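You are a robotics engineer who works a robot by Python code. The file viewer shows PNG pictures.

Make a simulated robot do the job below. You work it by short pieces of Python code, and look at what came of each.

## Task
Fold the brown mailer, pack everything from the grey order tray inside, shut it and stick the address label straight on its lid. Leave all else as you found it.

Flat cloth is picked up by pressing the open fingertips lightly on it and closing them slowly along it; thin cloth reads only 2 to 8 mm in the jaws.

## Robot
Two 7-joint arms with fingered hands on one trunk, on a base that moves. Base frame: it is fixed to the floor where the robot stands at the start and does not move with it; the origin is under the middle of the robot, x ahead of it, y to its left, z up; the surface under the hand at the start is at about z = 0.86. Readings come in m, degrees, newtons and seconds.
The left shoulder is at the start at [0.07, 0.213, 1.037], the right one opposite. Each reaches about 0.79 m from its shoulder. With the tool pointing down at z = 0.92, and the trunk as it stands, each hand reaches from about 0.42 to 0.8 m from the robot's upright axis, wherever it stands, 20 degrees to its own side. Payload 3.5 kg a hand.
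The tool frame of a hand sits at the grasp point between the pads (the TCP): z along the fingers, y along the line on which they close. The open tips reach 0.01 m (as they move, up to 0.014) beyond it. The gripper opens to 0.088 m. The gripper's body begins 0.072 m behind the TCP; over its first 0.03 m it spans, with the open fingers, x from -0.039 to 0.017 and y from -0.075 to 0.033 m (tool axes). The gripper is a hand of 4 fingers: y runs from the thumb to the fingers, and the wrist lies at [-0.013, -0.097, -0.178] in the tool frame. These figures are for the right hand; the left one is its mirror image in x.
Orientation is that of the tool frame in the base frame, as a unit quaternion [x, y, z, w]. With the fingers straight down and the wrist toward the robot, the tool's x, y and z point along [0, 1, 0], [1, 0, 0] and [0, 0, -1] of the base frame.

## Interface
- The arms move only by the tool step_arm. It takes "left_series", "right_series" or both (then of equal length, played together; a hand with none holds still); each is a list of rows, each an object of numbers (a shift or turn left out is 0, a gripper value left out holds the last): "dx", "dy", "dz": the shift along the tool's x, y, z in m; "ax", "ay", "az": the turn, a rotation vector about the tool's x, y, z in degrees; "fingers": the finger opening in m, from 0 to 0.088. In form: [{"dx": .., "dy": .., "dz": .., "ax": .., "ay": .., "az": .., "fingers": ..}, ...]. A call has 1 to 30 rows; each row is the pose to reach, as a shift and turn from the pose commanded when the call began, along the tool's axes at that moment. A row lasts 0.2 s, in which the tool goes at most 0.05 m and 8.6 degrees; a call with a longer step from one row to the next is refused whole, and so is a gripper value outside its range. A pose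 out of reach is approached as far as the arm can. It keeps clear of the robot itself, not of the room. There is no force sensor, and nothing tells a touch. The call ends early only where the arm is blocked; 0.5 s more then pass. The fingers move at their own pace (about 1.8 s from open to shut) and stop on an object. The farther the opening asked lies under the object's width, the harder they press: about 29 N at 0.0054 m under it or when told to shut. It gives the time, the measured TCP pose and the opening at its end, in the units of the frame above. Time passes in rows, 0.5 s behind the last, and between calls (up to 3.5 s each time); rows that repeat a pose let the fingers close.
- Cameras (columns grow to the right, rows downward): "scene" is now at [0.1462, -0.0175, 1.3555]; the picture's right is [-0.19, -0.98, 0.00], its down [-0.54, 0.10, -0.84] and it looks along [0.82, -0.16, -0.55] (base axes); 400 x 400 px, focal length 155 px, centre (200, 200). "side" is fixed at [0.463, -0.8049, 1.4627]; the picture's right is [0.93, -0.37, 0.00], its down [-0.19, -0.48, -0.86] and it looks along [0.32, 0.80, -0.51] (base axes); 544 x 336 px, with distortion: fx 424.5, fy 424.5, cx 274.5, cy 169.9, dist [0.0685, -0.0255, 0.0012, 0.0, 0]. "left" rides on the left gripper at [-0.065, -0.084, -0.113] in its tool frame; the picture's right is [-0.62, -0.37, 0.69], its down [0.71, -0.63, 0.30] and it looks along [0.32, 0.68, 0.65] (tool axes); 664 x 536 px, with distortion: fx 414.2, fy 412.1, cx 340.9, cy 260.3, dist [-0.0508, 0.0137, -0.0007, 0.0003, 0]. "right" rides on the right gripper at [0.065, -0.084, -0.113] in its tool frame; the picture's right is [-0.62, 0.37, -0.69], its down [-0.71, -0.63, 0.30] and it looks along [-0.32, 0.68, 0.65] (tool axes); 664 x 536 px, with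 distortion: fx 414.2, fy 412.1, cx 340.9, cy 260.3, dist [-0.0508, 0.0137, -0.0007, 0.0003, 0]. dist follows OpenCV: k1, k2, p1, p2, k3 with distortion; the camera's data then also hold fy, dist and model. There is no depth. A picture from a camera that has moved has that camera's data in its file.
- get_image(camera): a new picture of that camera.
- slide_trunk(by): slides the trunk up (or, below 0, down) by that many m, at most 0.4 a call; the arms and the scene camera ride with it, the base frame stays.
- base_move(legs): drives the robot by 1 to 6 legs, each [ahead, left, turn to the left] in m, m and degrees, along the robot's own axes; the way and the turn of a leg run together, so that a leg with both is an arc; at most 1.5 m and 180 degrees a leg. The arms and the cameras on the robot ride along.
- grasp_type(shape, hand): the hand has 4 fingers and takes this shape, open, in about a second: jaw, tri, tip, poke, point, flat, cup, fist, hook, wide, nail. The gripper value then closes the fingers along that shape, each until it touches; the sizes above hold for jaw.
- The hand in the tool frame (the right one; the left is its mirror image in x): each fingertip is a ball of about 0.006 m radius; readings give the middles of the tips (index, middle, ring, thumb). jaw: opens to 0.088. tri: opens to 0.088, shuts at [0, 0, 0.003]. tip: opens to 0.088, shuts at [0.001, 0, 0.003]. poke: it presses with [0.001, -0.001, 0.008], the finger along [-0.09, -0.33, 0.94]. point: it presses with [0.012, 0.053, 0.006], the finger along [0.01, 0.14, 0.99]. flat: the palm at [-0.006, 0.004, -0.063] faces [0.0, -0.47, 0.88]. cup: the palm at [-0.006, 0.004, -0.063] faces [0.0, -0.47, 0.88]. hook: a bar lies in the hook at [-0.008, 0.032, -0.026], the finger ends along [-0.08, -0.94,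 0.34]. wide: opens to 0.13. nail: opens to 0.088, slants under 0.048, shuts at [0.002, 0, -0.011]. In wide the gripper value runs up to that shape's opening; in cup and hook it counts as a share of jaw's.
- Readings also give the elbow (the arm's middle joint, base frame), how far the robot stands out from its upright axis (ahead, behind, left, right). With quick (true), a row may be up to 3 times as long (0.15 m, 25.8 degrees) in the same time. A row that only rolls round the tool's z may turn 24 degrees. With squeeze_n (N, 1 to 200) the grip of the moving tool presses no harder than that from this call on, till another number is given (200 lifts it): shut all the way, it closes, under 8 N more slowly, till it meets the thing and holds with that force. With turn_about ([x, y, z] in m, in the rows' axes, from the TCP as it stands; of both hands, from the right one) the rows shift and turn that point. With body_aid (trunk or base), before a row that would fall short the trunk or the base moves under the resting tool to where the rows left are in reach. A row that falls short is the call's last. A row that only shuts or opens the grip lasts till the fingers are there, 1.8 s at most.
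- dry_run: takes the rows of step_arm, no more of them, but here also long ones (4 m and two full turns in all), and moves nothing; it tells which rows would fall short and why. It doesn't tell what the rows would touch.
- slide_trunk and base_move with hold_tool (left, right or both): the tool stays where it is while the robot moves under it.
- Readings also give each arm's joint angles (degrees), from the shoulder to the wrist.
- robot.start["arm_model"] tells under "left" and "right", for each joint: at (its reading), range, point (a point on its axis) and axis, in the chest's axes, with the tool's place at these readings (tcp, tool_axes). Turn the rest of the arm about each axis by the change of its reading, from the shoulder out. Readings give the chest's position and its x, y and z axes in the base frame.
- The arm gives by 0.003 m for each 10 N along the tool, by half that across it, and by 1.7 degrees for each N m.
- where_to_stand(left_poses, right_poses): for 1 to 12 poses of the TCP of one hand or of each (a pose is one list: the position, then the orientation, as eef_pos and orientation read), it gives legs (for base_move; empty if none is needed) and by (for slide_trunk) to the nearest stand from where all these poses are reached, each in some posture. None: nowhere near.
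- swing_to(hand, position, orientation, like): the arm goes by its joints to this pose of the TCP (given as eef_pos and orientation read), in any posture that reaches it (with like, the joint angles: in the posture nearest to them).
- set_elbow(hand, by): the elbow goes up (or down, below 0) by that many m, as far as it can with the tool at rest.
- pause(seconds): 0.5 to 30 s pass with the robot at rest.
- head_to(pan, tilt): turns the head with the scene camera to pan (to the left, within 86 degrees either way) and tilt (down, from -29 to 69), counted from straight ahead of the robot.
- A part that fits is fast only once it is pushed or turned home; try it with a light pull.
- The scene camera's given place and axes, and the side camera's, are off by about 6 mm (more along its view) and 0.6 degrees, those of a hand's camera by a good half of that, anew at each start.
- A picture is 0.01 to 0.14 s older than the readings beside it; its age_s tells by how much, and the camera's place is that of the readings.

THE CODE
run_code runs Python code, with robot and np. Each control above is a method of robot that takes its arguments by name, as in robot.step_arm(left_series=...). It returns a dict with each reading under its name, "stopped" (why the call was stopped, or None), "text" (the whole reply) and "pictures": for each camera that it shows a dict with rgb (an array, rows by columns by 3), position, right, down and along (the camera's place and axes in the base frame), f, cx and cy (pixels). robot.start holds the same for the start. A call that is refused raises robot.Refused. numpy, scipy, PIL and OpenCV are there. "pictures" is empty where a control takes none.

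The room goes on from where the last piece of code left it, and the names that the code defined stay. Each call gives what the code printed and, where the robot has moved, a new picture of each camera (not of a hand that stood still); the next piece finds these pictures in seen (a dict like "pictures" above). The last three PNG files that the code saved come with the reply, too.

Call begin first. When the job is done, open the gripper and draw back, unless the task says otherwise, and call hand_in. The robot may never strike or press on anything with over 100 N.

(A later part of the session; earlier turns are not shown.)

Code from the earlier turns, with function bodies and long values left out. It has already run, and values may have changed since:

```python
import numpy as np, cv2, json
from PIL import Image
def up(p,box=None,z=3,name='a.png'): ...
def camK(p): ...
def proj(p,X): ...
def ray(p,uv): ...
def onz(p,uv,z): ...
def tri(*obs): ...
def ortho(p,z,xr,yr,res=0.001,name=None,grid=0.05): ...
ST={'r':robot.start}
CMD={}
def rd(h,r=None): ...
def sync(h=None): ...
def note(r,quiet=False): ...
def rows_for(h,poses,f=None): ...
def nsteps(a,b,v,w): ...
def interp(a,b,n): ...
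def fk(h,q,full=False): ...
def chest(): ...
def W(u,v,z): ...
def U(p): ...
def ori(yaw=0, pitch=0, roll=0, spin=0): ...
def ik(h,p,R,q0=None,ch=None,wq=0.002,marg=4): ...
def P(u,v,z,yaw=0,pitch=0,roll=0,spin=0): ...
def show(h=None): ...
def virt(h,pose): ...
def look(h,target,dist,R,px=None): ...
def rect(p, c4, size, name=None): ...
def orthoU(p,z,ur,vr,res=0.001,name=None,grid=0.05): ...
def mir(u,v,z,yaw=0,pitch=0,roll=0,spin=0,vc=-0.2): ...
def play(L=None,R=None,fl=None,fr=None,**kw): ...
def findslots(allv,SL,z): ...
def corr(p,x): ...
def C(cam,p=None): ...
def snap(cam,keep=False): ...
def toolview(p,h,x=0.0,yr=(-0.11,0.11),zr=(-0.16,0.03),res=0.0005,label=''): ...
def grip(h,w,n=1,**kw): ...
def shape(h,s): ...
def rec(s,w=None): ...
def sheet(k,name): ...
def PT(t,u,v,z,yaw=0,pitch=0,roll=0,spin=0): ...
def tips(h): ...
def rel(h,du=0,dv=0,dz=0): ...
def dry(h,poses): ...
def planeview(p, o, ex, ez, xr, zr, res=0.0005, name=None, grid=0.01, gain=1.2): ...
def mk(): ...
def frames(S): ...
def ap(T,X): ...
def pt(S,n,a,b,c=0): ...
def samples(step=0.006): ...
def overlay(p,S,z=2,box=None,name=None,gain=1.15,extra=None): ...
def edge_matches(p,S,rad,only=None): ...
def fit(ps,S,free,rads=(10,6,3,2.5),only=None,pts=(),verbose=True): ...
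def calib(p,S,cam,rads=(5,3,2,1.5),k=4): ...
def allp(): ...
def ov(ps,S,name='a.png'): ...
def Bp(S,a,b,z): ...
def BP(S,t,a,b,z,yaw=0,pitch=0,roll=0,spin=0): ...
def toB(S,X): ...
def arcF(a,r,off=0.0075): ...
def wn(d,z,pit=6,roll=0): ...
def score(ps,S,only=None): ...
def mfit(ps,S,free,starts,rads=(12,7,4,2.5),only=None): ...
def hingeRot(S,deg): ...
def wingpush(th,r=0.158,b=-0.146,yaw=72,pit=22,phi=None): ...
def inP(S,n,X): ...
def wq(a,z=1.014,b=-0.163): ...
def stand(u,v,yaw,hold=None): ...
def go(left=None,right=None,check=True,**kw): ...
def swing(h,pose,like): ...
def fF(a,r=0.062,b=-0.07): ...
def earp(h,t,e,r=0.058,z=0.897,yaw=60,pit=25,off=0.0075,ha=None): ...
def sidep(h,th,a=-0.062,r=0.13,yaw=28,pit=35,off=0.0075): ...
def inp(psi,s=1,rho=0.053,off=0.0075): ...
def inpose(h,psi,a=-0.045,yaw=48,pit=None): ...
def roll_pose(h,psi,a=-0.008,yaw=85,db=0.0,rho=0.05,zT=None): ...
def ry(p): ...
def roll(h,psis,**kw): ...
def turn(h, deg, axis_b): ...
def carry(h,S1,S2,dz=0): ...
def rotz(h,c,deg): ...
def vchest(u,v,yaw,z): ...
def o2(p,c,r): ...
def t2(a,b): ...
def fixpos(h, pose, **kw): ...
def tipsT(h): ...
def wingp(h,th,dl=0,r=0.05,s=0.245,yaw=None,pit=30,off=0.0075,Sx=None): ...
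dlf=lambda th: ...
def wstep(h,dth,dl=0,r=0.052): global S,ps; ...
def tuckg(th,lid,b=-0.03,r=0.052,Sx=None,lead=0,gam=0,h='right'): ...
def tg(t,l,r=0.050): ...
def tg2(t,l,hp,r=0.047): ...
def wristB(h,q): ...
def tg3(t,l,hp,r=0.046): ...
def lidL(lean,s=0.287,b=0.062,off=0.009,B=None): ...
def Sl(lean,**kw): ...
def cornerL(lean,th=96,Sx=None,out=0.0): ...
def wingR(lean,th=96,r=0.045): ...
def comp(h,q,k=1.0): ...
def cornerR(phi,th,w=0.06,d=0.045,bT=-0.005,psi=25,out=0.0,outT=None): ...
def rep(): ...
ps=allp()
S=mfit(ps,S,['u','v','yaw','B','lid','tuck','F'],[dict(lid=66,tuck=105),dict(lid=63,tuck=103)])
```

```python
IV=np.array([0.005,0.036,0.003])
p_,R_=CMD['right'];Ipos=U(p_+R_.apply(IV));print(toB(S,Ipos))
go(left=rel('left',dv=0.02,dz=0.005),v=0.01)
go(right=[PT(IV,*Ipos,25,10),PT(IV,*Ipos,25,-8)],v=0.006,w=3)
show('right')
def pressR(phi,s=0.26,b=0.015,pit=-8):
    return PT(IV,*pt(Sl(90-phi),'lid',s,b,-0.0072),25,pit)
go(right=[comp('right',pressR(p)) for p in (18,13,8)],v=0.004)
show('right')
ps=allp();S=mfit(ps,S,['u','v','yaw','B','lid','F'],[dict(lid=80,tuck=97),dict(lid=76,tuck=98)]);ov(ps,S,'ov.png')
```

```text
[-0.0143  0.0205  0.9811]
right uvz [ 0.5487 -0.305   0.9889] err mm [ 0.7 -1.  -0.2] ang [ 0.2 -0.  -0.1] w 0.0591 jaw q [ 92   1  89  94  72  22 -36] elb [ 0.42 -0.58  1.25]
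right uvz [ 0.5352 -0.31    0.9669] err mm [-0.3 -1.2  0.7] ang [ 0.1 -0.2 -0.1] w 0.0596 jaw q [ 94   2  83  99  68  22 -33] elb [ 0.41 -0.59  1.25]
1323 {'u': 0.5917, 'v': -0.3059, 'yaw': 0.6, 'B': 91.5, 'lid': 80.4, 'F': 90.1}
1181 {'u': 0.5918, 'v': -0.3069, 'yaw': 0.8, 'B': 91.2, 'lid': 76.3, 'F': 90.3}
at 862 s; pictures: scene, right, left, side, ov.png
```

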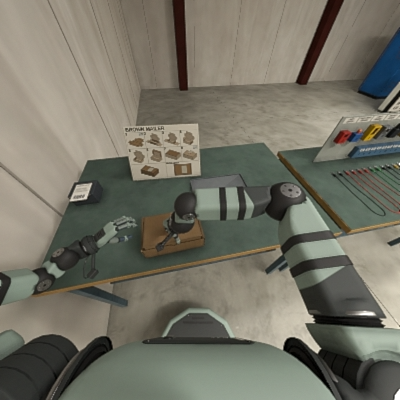

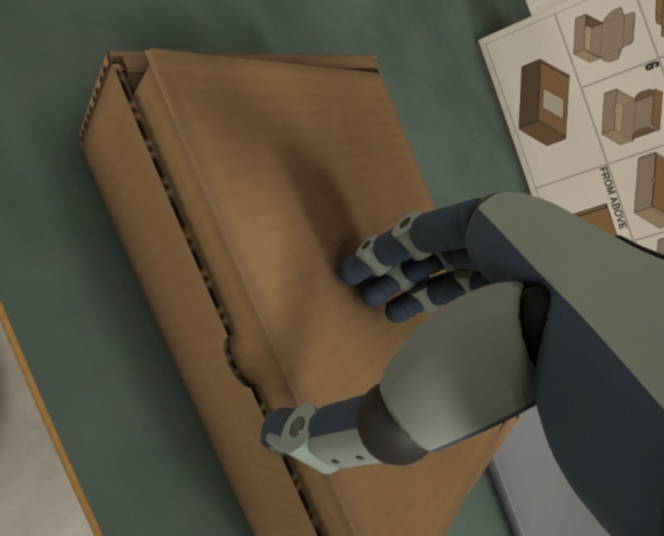

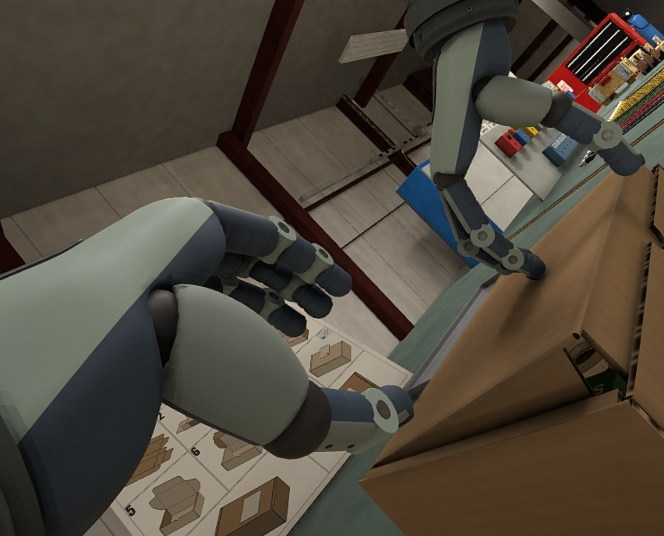

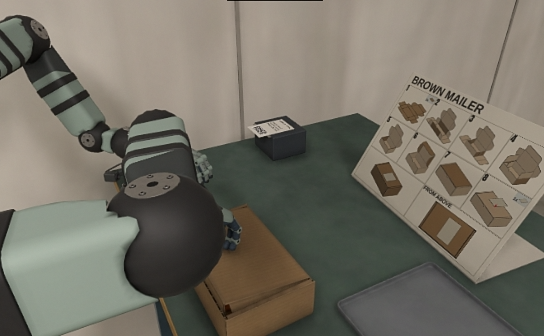

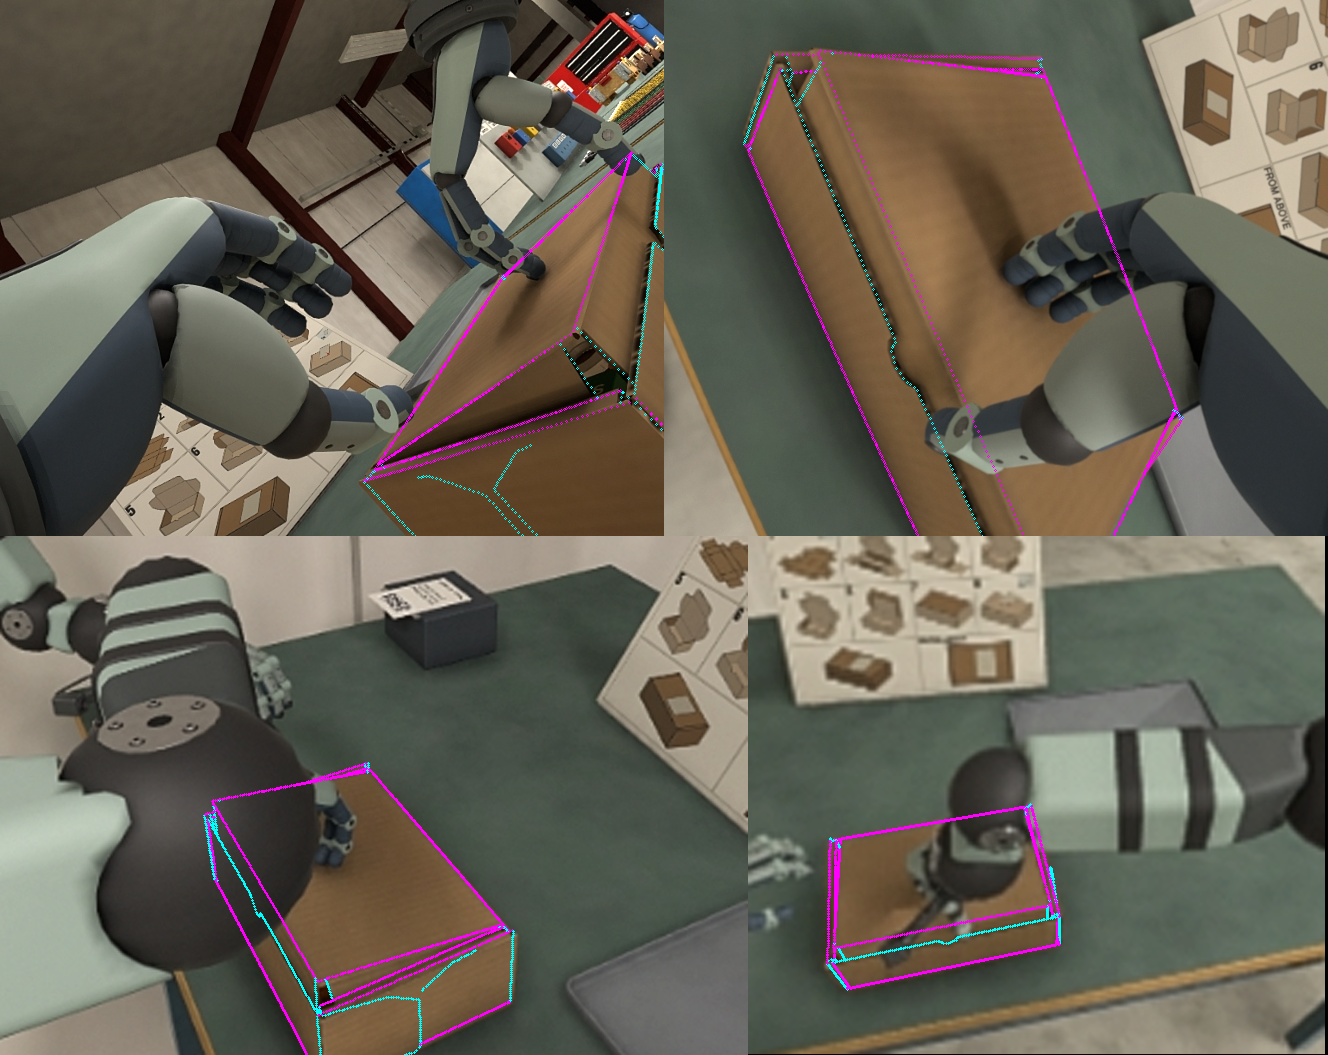

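```python
go(right=[comp('right',pressR(p,s=0.265)) for p in (4,0,-3)],v=0.003)
note(robot.pause(seconds=0.5))
show('right');print(toB(S,np.array(tips('right'))))
ps=allp();S=mfit(ps,S,['u','v','yaw','B','lid','F'],[dict(lid=89,tuck=89)]);p1=ps
go(right=rel('right',dz=0.02),v=0.004)
go(right=rel('right',dz=0.03,dv=-0.02),v=0.015)
note(robot.pause(seconds=1.5))
ps=allp();S=mfit(ps,S,['u','v','yaw','B','lid','F'],[dict(lid=89,tuck=89),dict(lid=85,tuck=92)]);ov(ps,S,'ov.png')
Image.fromarray(np.hstack([p1[0]['rgb'][130:536,330:],ps[0]['rgb'][130:536,330:]])).resize((1336,812),Image.LANCZOS).save('a.png')
```

```text
right uvz [ 0.5283 -0.3104  0.9489] err mm [ 0.2 -0.6  3.2] ang [ 0.2 -0.7 -0. ] w 0.0576 jaw q [ 92   2  81 100  66  25 -33] elb [ 0.42 -0.59  1.24]
[[-0.0348  0.0157  0.9418]
 [-0.0283  0.0023  0.9416]
 [-0.0199 -0.0094  0.9435]
 [-0.0961 -0.0201  0.9516]]
1537 {'u': 0.5917, 'v': -0.3065, 'yaw': 0.9, 'B': 91.8, 'lid': 89.5, 'F': 90.3}
1584 {'u': 0.5918, 'v': -0.3051, 'yaw': 0.8, 'B': 92.4, 'lid': 88.5, 'F': 90.3}
1587 {'u': 0.5918, 'v': -0.3051, 'yaw': 0.8, 'B': 92.1, 'lid': 88.5, 'F': 90.3}
at 869 s; pictures: scene, right, side, ov.png, a.png
```

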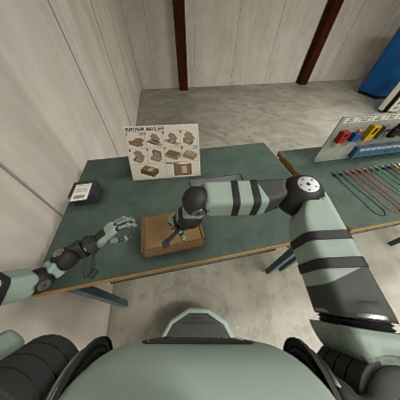

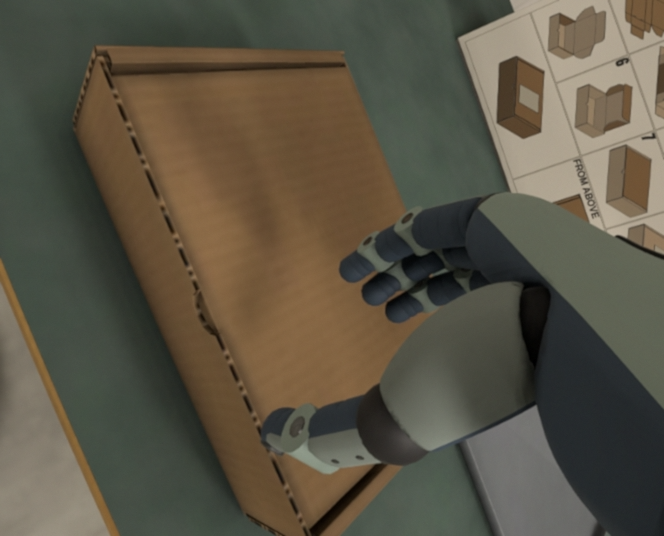

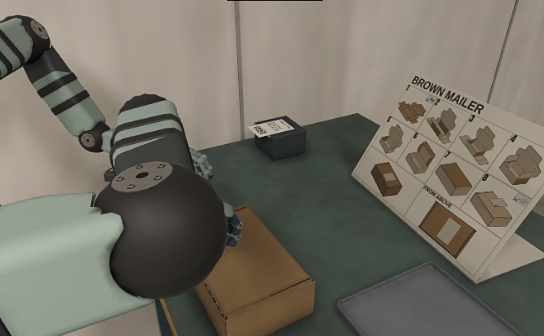

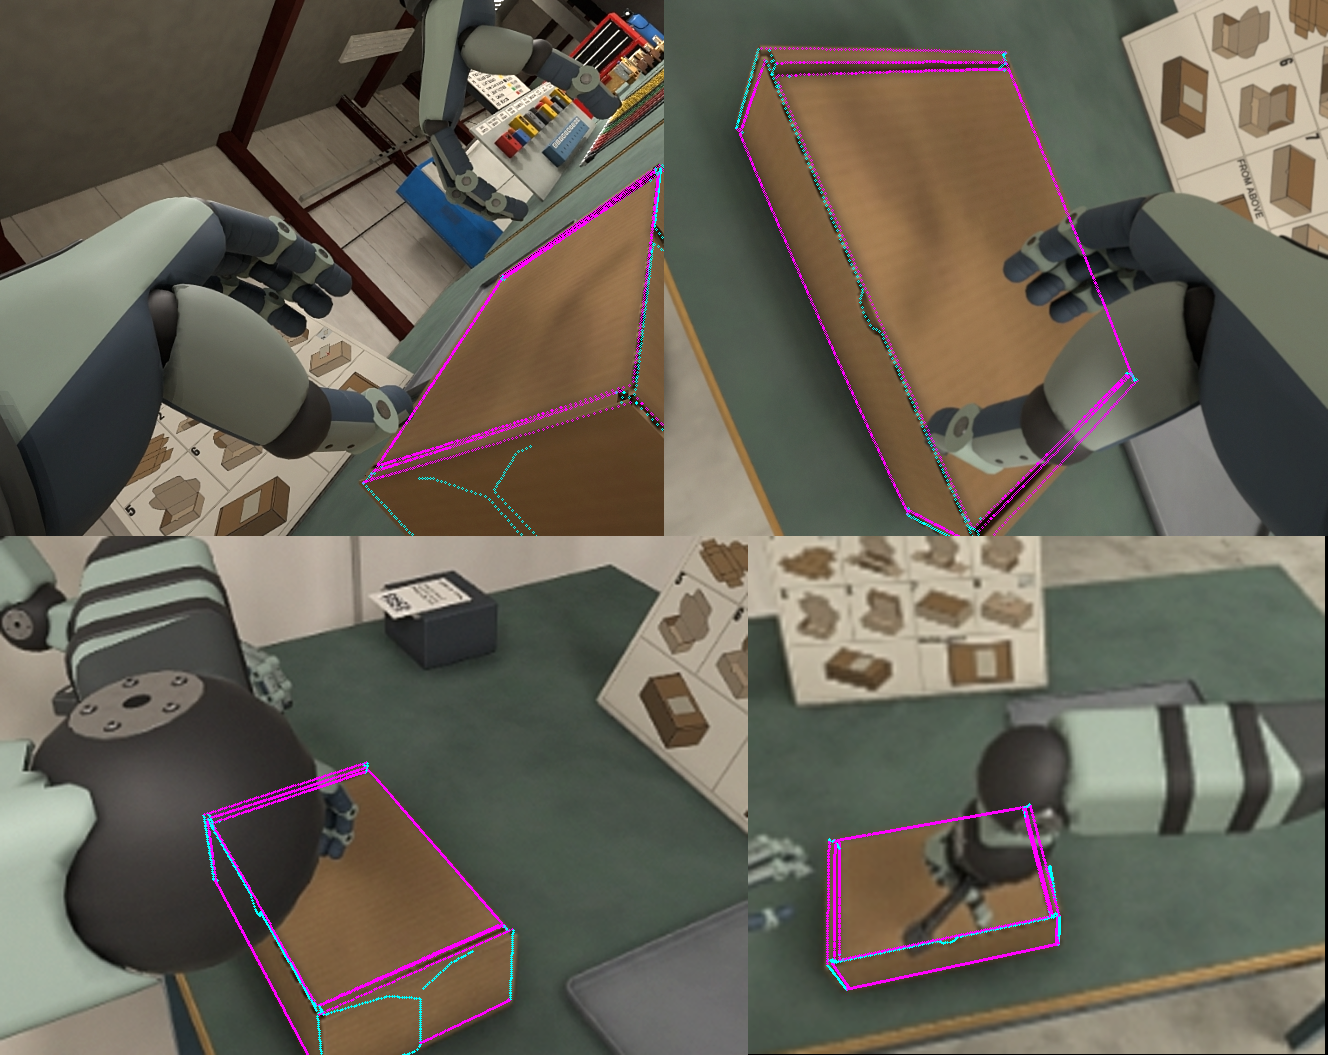

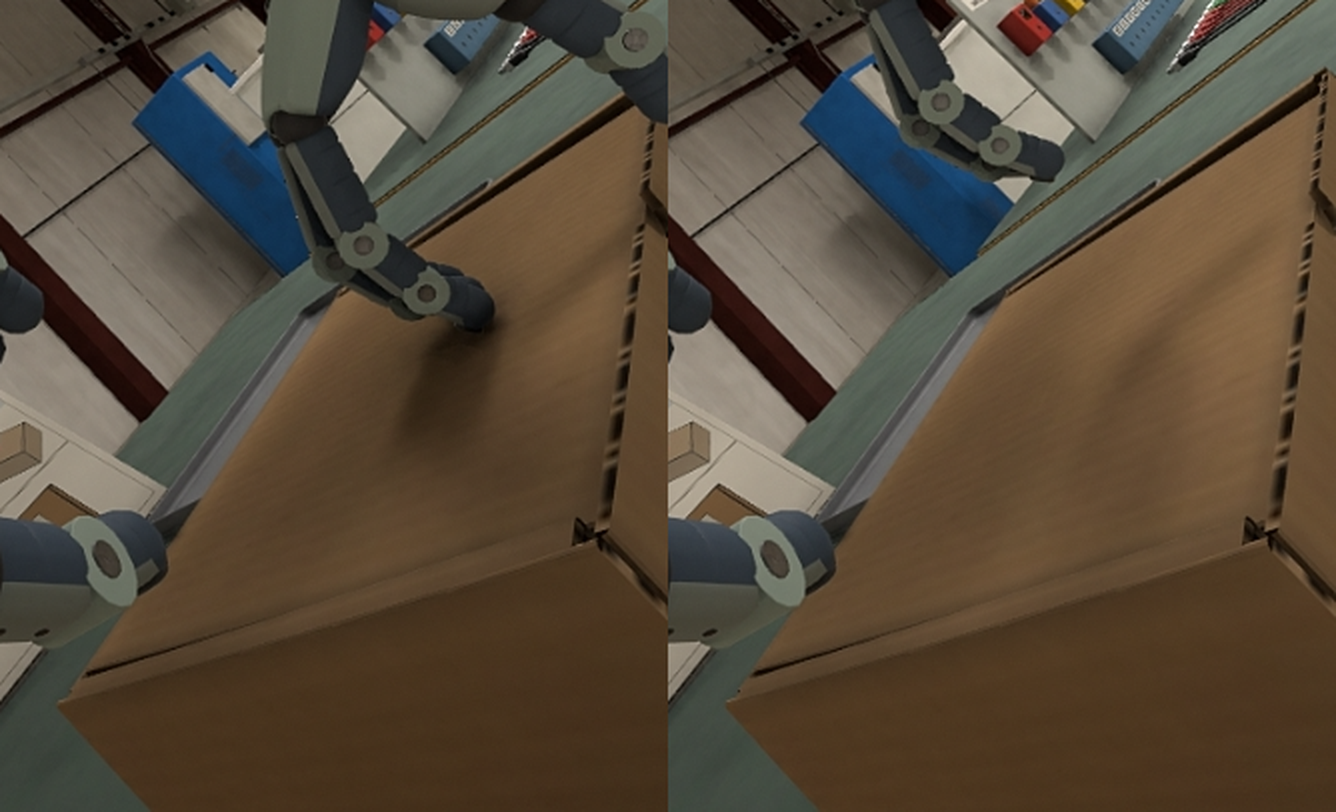

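```python
go(left=[rel('left',dv=0.04,dz=0.04),P(0.56,-0.05,1.05,-60,10)],v=0.025)
tg_=W(1.02,-0.40,0.93)
for R in (ori(0,25),ori(10,20),ori(20,15)):
    q=look('right',tg_,0.36,R,px=(300,120));print(U(q[0]))
q=look('right',tg_,0.36,ori(10,20),px=(300,120))
dry('right',[q])
go(right=[rel('right',dz=0.04),q],v=0.025)
show('right');pC=snap('right');up(pC,(100,0,520,300),3,'a.png')
```

```text
[ 0.7892 -0.4586  0.9314]
[ 0.8038 -0.4976  0.9515]
[ 0.8266 -0.5328  0.9714]
every row is in reach
right fingertips at the last pose, as now bent (base frame): [[0.885, -0.39, 0.96], [0.891, -0.405, 0.961], [0.894, -0.417, 0.964], [0.823, -0.416, 0.937]]
right uvz [ 0.8025 -0.4988  0.95  ] err mm [-1.3 -1.1 -1.5] ang [ 0.  -0.  -0.1] w 0.0581 jaw q [ 85  12  70  54  17  14 -70] elb [ 0.4  -0.64  1.2 ]
at 875 s; pictures: scene, right, left, side, a.png
```

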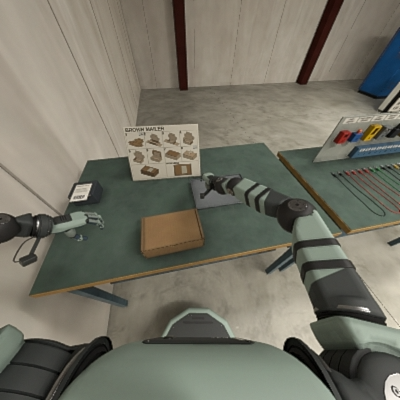

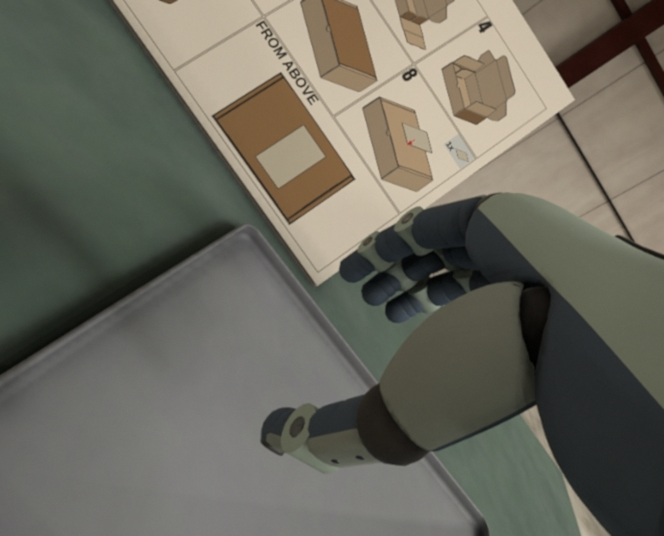

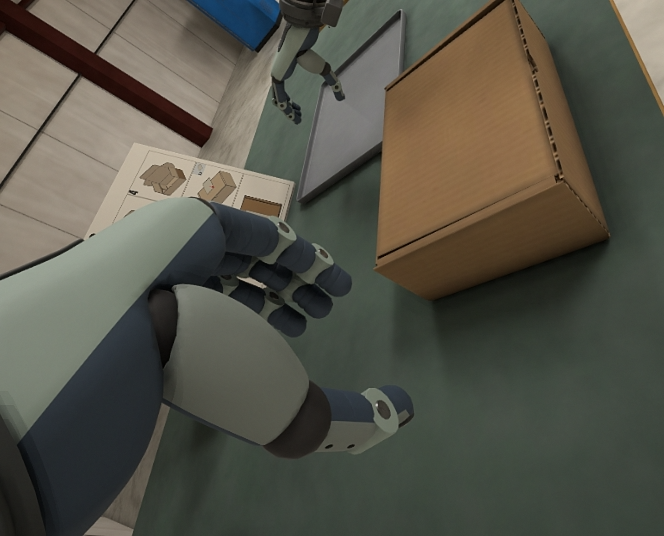

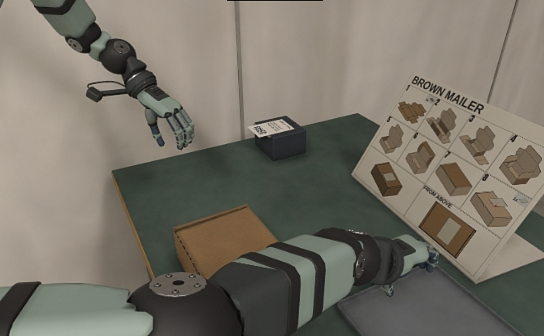

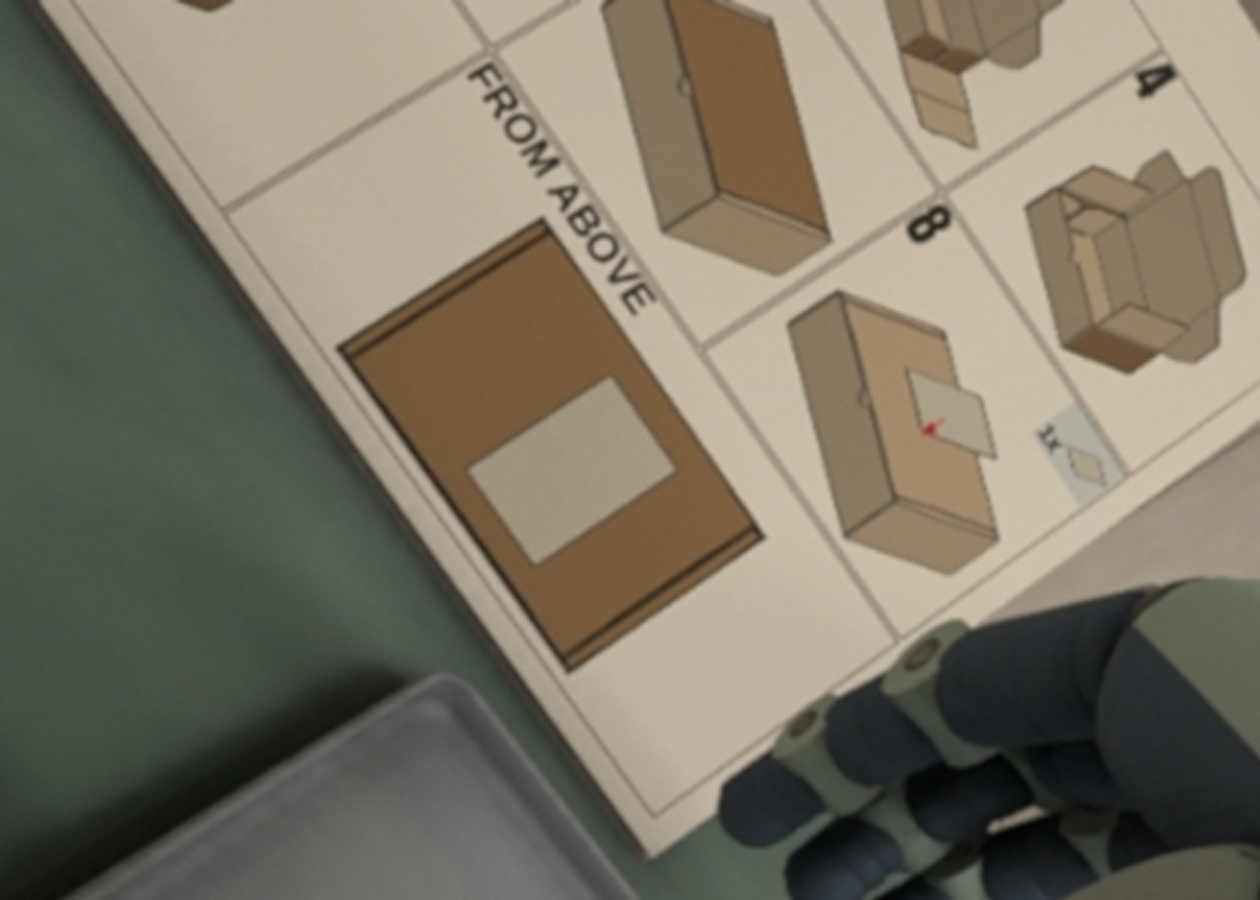

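```python
def und(p,uv):
    c,v=ray(p,uv);Rm=np.array([p['right'],p['down'],p['along']]);x=Rm@v;return x[:2]/x[2]
f_=lambda x,y: und(pC,(100+x/3,y/3))
src=np.array([f_(*c) for c in [(338,348),(543,217),(765,537),(568,673)]],np.float32)
dst=np.array([(-0.0803,0.1258),(0.0803,0.1258),(0.0803,-0.1258),(-0.0803,-0.1258)],np.float32)
H=cv2.getPerspectiveTransform(src,dst)
Lc=cv2.perspectiveTransform(np.array([[f_(*c) for c in [(468,469),(611,376),(677,469),(535,567)]]],np.float32),H)[0];print(Lc,Lc.mean(0))
go(right=[P(0.70,-0.55,1.0,25,15),P(0.60,-0.58,1.03,40,10)],v=0.03)
q=look('left',W(0.86,0.14,0.925),0.33,ori(0,10),px=(440,150));print(U(q[0]));dry('left',[q])
q0=ST['r']['left_joint angles'];print(ik('left',*q,q0=q0))
```

```text
[[-0.0566  0.0173]
 [ 0.0566  0.0165]
 [ 0.0574 -0.057 ]
 [-0.0578 -0.0581]] [-0.0001 -0.0203]
[0.6864 0.211  1.0133]
every row is in reach
left fingertips at the last pose, as now bent (base frame): [[0.686, 0.283, 1.016], [0.684, 0.297, 1.016], [0.683, 0.311, 1.019], [0.63, 0.282, 1.007]]
(array([147.8439,  56.6277, -35.9449,  74.9521, -22.1846, -12.859 , -43.5349]), np.float64(2.9334482088812566e-05), np.float64(0.006612934860506025), array([0.3618, 0.101 , 1.3461]))
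at 877 s; pictures: scene, right, side
```

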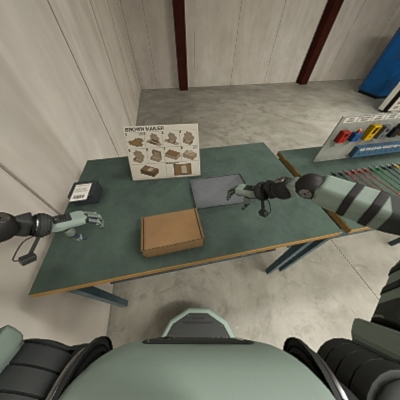

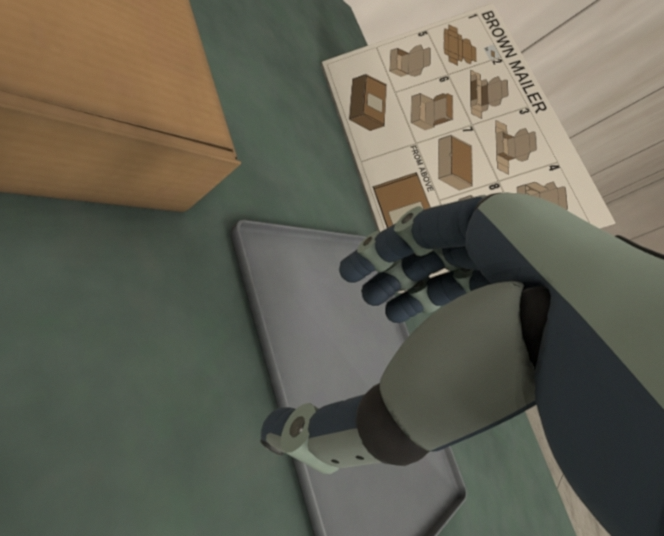

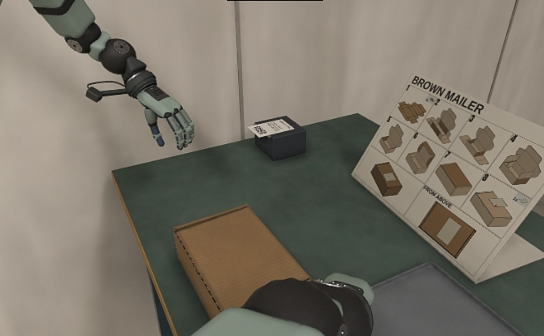

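```python
go(left=[P(0.62,0.06,1.04,-25,10),P(0.69,0.17,1.02,0,10)],v=0.025)
show('left');pA=snap('left')
orthoU(pA,0.925,(0.76,1.02),(0.02,0.26),0.0003,'o1.png',0.02)
go(left=P(0.70,0.15,0.96,0,35),v=0.02)
show('left');pB=snap('left')
orthoU(pB,0.925,(0.76,1.02),(0.02,0.26),0.0003,'o2.png',0.02)
Image.fromarray(np.hstack([pA['rgb'],pB['rgb']])).save('a.png')
```

```text
left uvz [0.6898 0.1685 1.0192] err mm [-0.2 -1.5 -0.8] ang [-0.1  0.3 -0.1] w 0.0448 jaw q [144  46 -41  84 -30  -4 -36] elb [0.39 0.07 1.38]
left uvz [0.6974 0.1458 0.9595] err mm [-2.6 -4.2 -0.5] ang [ 0.1  0.1 -0.1] w 0.0448 jaw q [129  66 -25  86 -50  21 -61] elb [0.37 0.12 1.28]
at 882 s; pictures: scene, left, side, o1.png, o2.png, a.png
```

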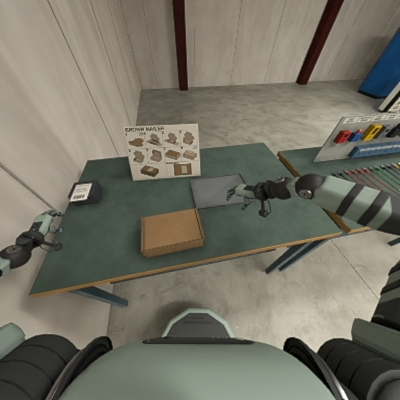

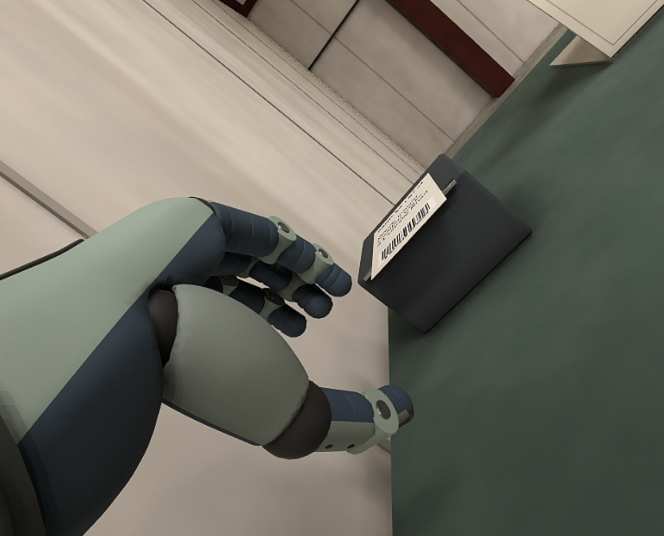

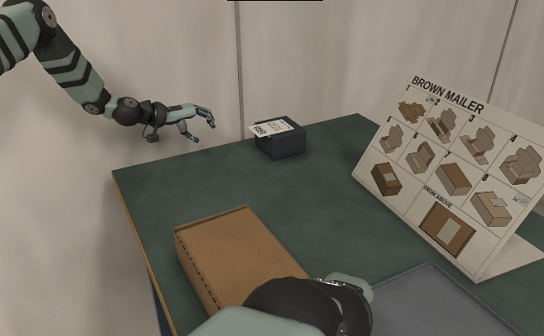

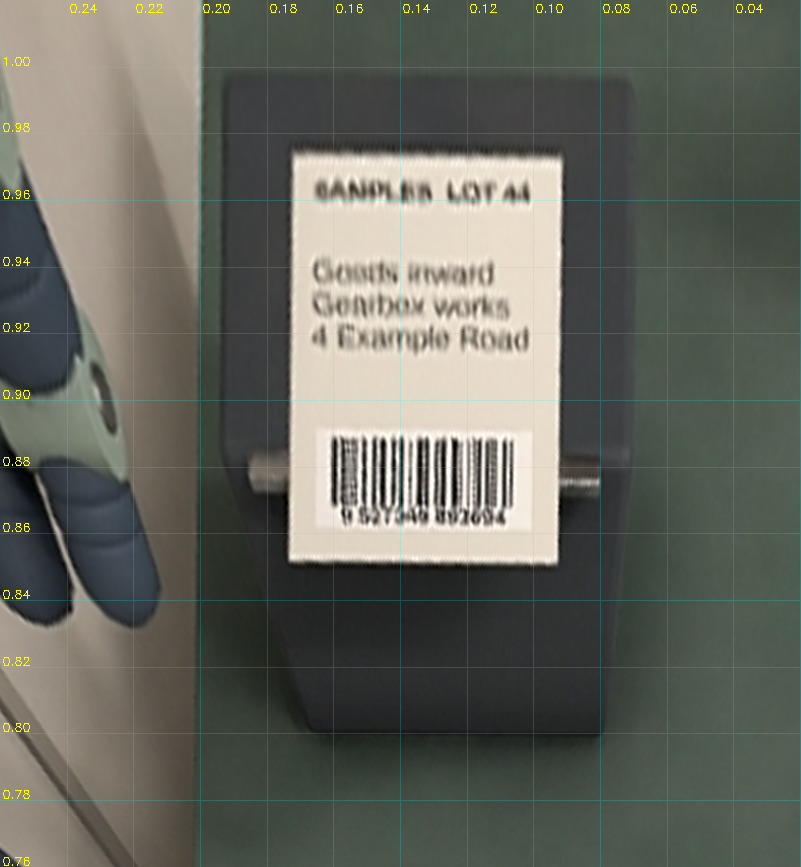

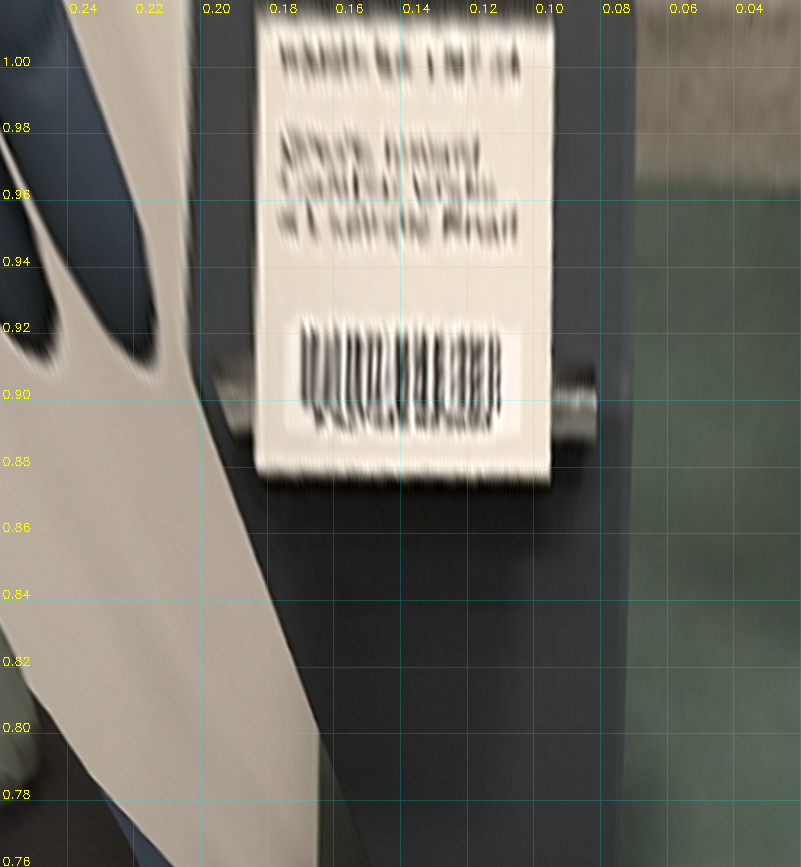

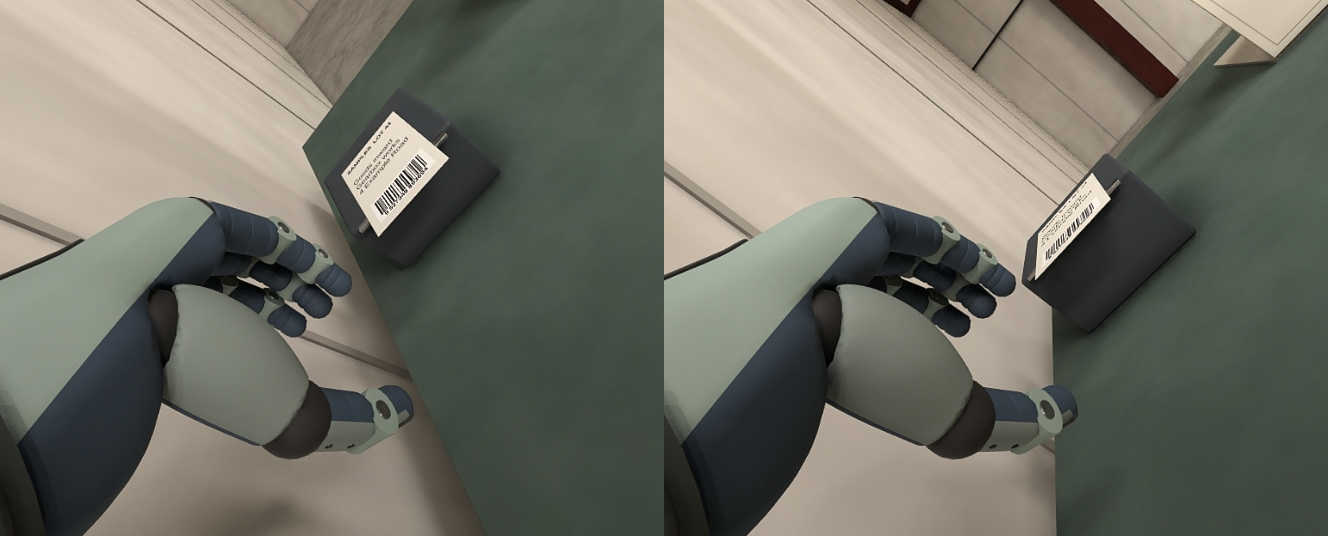

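```python
def o3(p,c,r): return proj(p,W(1.02-r*0.0003,0.26-c*0.0003,0.925))
sd=snap('side')
LC={}
for n,a,b in [('FL',(289,562),(256,475)),('FR',(558,563),(551,482)),('BL',(292,152),(258,22)),('BR',(563,156),(555,25)),('barL',(249,472),(217,400)),('barR',(599,476),(596,410)),('dispFR',(628,460),(630,385))]:
    X,e=tri((pA,o3(pA,*a)),(pB,o3(pB,*b)));LC[n]=U(X);print(n,U(X),e,proj(sd,X).round(1))
im=cv2.resize(sd['rgb'][105:170,235:320],None,fx=12,fy=12,interpolation=cv2.INTER_CUBIC)
for n in LC:
    x,y=(proj(sd,W(*LC[n]))-[235,105])*12;cv2.circle(im,(int(x),int(y)),5,(255,0,0),2)
Image.fromarray(im).save('a.png');up(pB,(340,140,550,350),5,'b.png')
```

```text
FL [0.8372 0.1695 0.9352] [0.0002, 0.0002] [247.4 126. ]
FR [0.8381 0.0929 0.9344] [0.0001, 0.0001] [259.7 136.5]
BL [0.9527 0.1684 0.9357] [0.0001, 0.0001] [282.4 118.1]
BR [0.9516 0.0915 0.9357] [0.0001, 0.0001] [295.3 127.8]
barL [0.8655 0.1822 0.9332] [0.0007, 0.0007] [254.3 123. ]
barR [0.8661 0.081  0.9323] [0.0, 0.0] [270.8 136.7]
dispFR [0.8699 0.0723 0.9329] [0.0005, 0.0005] [273.5 137.5]
at 882 s; pictures: a.png, b.png
```

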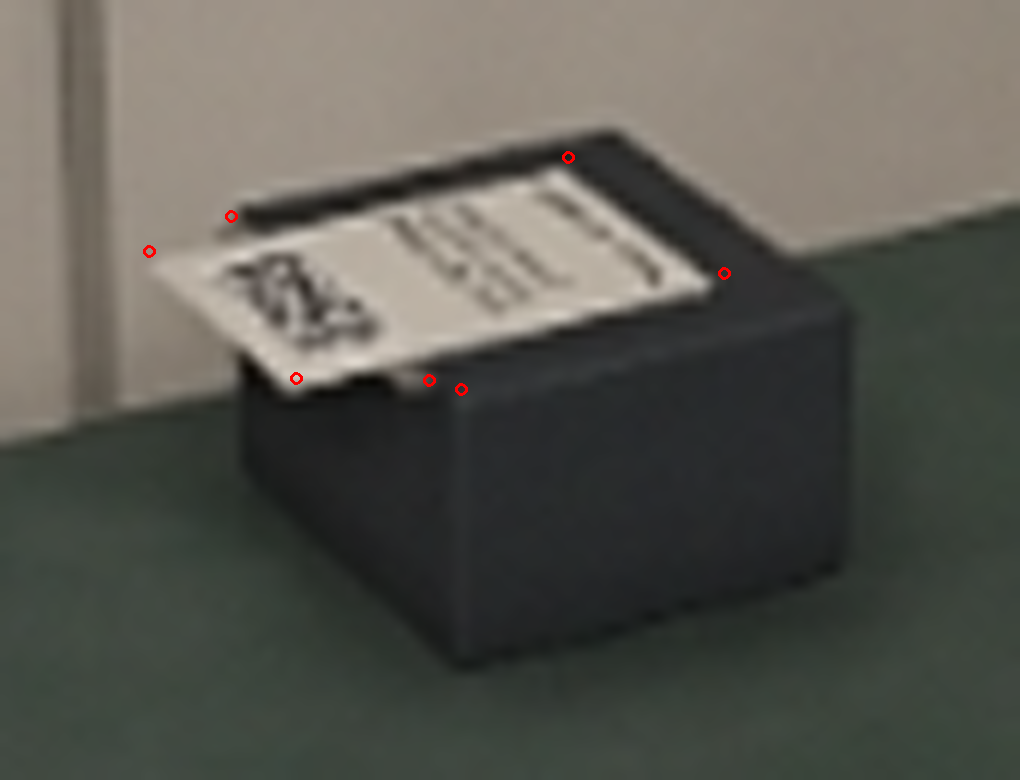

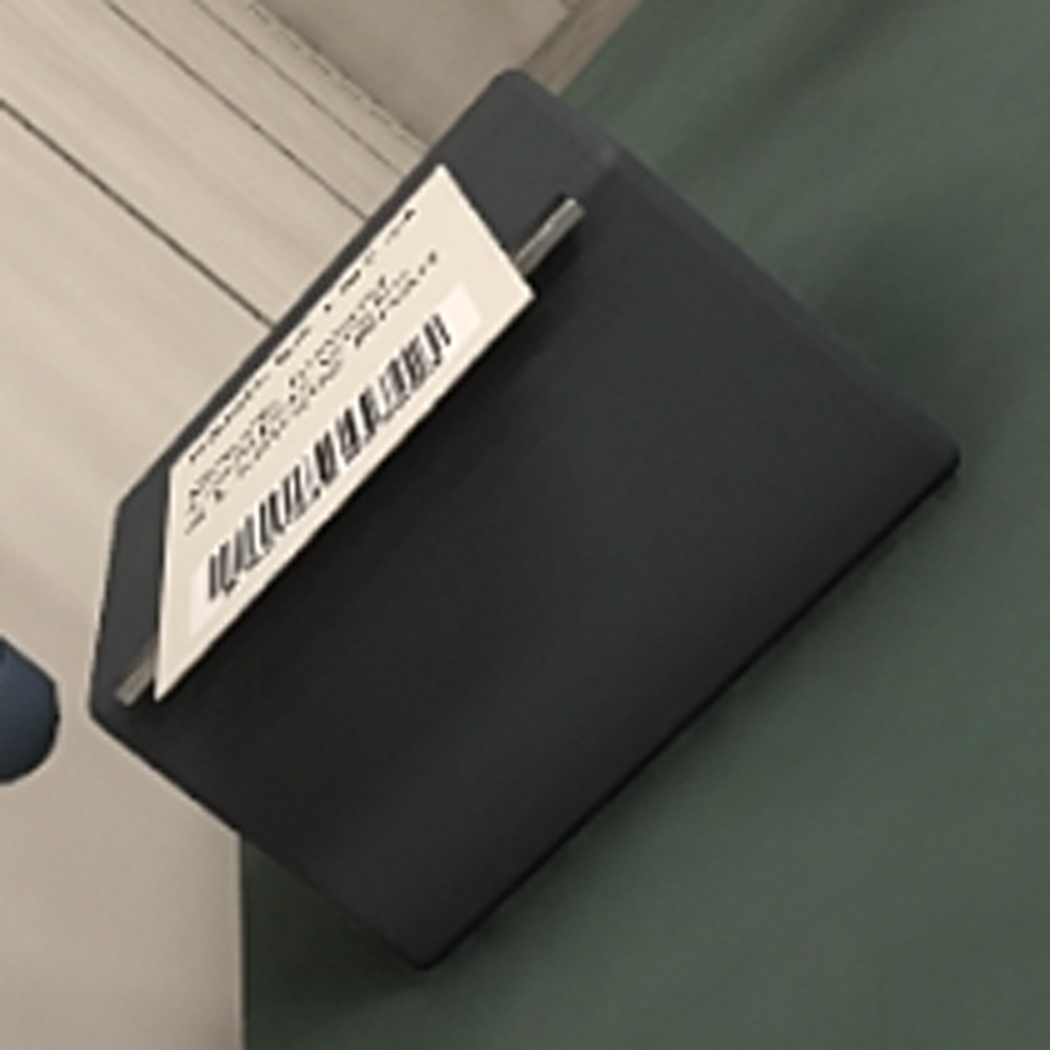

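```python
note(robot.slide_trunk(by=-0.13,hold_tool='both'));sync()
shape('left','tri');grip('left',0.03)
show('left');show('right');print(tipsT('left'))
PV=np.array([0.0,0,0.003])
def labp(u,z=0.935,pit=65,v=0.1312,yaw=-0.6): return PT(PV,u,v,z,yaw,pit)
wp=[labp(0.76,0.95,50),labp(0.80,0.937,65)]
dry('left',wp+[labp(0.8485),labp(0.84,0.96,72),labp(0.76,1.0,80)])
for q in wp+[labp(0.8485)]: print(U(q[0]+q[1].apply([0.013,-0.097,-0.178])),ik('left',*q))
```

```text
left uvz [0.6983 0.1483 0.9602] err mm [-1.   0.8 -0.9] ang [0. 0. 0.] w 0.0312 tri q [155  48 -50  97 -48  18 -48] elb [0.35 0.08 1.26]
right uvz [ 0.5985 -0.5824  1.0287] err mm [-0.3  0.2 -0.8] ang [0. 0. 0.] w 0.0581 jaw q [123  51  70 100  43 -19 -79] elb [ 0.25 -0.79  1.21]
[[-0.0074  0.0198  0.0031]
 [ 0.0072  0.02    0.0027]
 [ 0.0212 -0.006  -0.0469]
 [ 0.0001 -0.0211  0.0031]]
every row is in reach
left fingertips at the last pose, as now bent (base frame): [[0.744, 0.21, 1.019], [0.742, 0.224, 1.019], [0.687, 0.232, 1.002], [0.735, 0.216, 0.979]]
[0.5591 0.1463 0.992 ] (array([136.2231,  57.835 , -28.2412,  84.5937, -56.1322,  27.5819, -56.3164]), np.float64(1.8901335610117314e-05), np.float64(0.0068677117657022614), array([0.3821, 0.0998, 1.1908]))
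[0.5951 0.1463 0.9256] (array([101.1587,  51.07  , -17.3216,  59.5652, -71.0368,  50.0522, -45.2269]), np.float64(4.20663399361689e-05), np.float64(0.021661119719049667), array([0.4378, 0.0653, 1.1108]))
[0.6436 0.1463 0.9236] (array([ 94.5613,  44.7102, -18.115 ,  46.1172, -52.9847,  53.1395, -22.2417]), np.float64(6.860800540925291e-05), np.float64(0.02369493751467607), array([0.4571, 0.0397, 1.0921]))
at 887 s; pictures: scene, left, side
```

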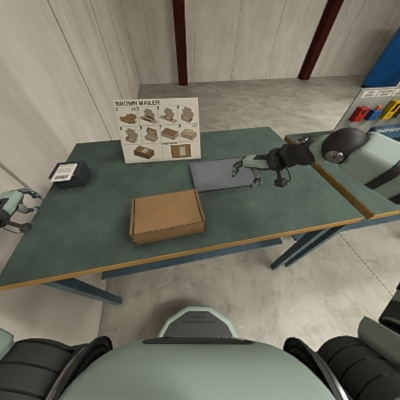

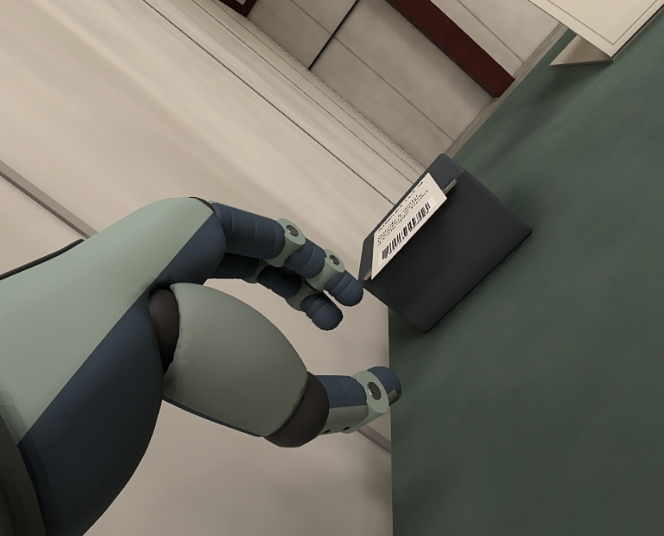

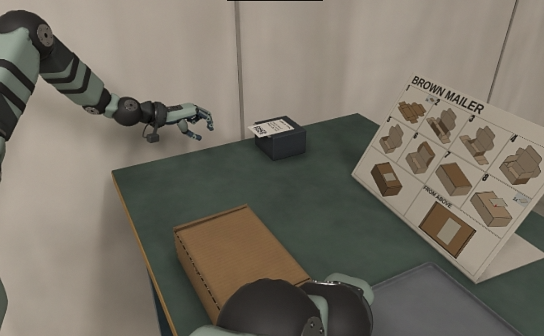

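```python
go(left=wp,v=0.015,w=4)
fixpos('left',labp(0.815,0.935),v=0.008)
show('left');print(np.array(tips('left')))
pC=snap('left');im=pC['rgb'].copy()
for n in LC:
    x,y=proj(pC,W(*LC[n]));cv2.circle(im,(int(x),int(y)),3,(255,0,0),1)
up(im,(250,150,520,420),4,'a.png');up(snap('side'),(120,70,320,190),6,'b.png')
```

```text
left uvz [0.8136 0.1325 0.9351] err mm [-0.5  1.5 -1.2] ang [-0.3  0.3  0. ] w 0.0308 tri q [ 94  60  10  55 -65  33 -55] elb [0.41 0.09 1.09]
[[0.8255 0.1254 0.9518]
 [0.8253 0.1396 0.9533]
 [0.7701 0.1541 0.949 ]
 [0.8063 0.1325 0.9146]]
at 891 s; pictures: scene, left, side, a.png, b.png
```

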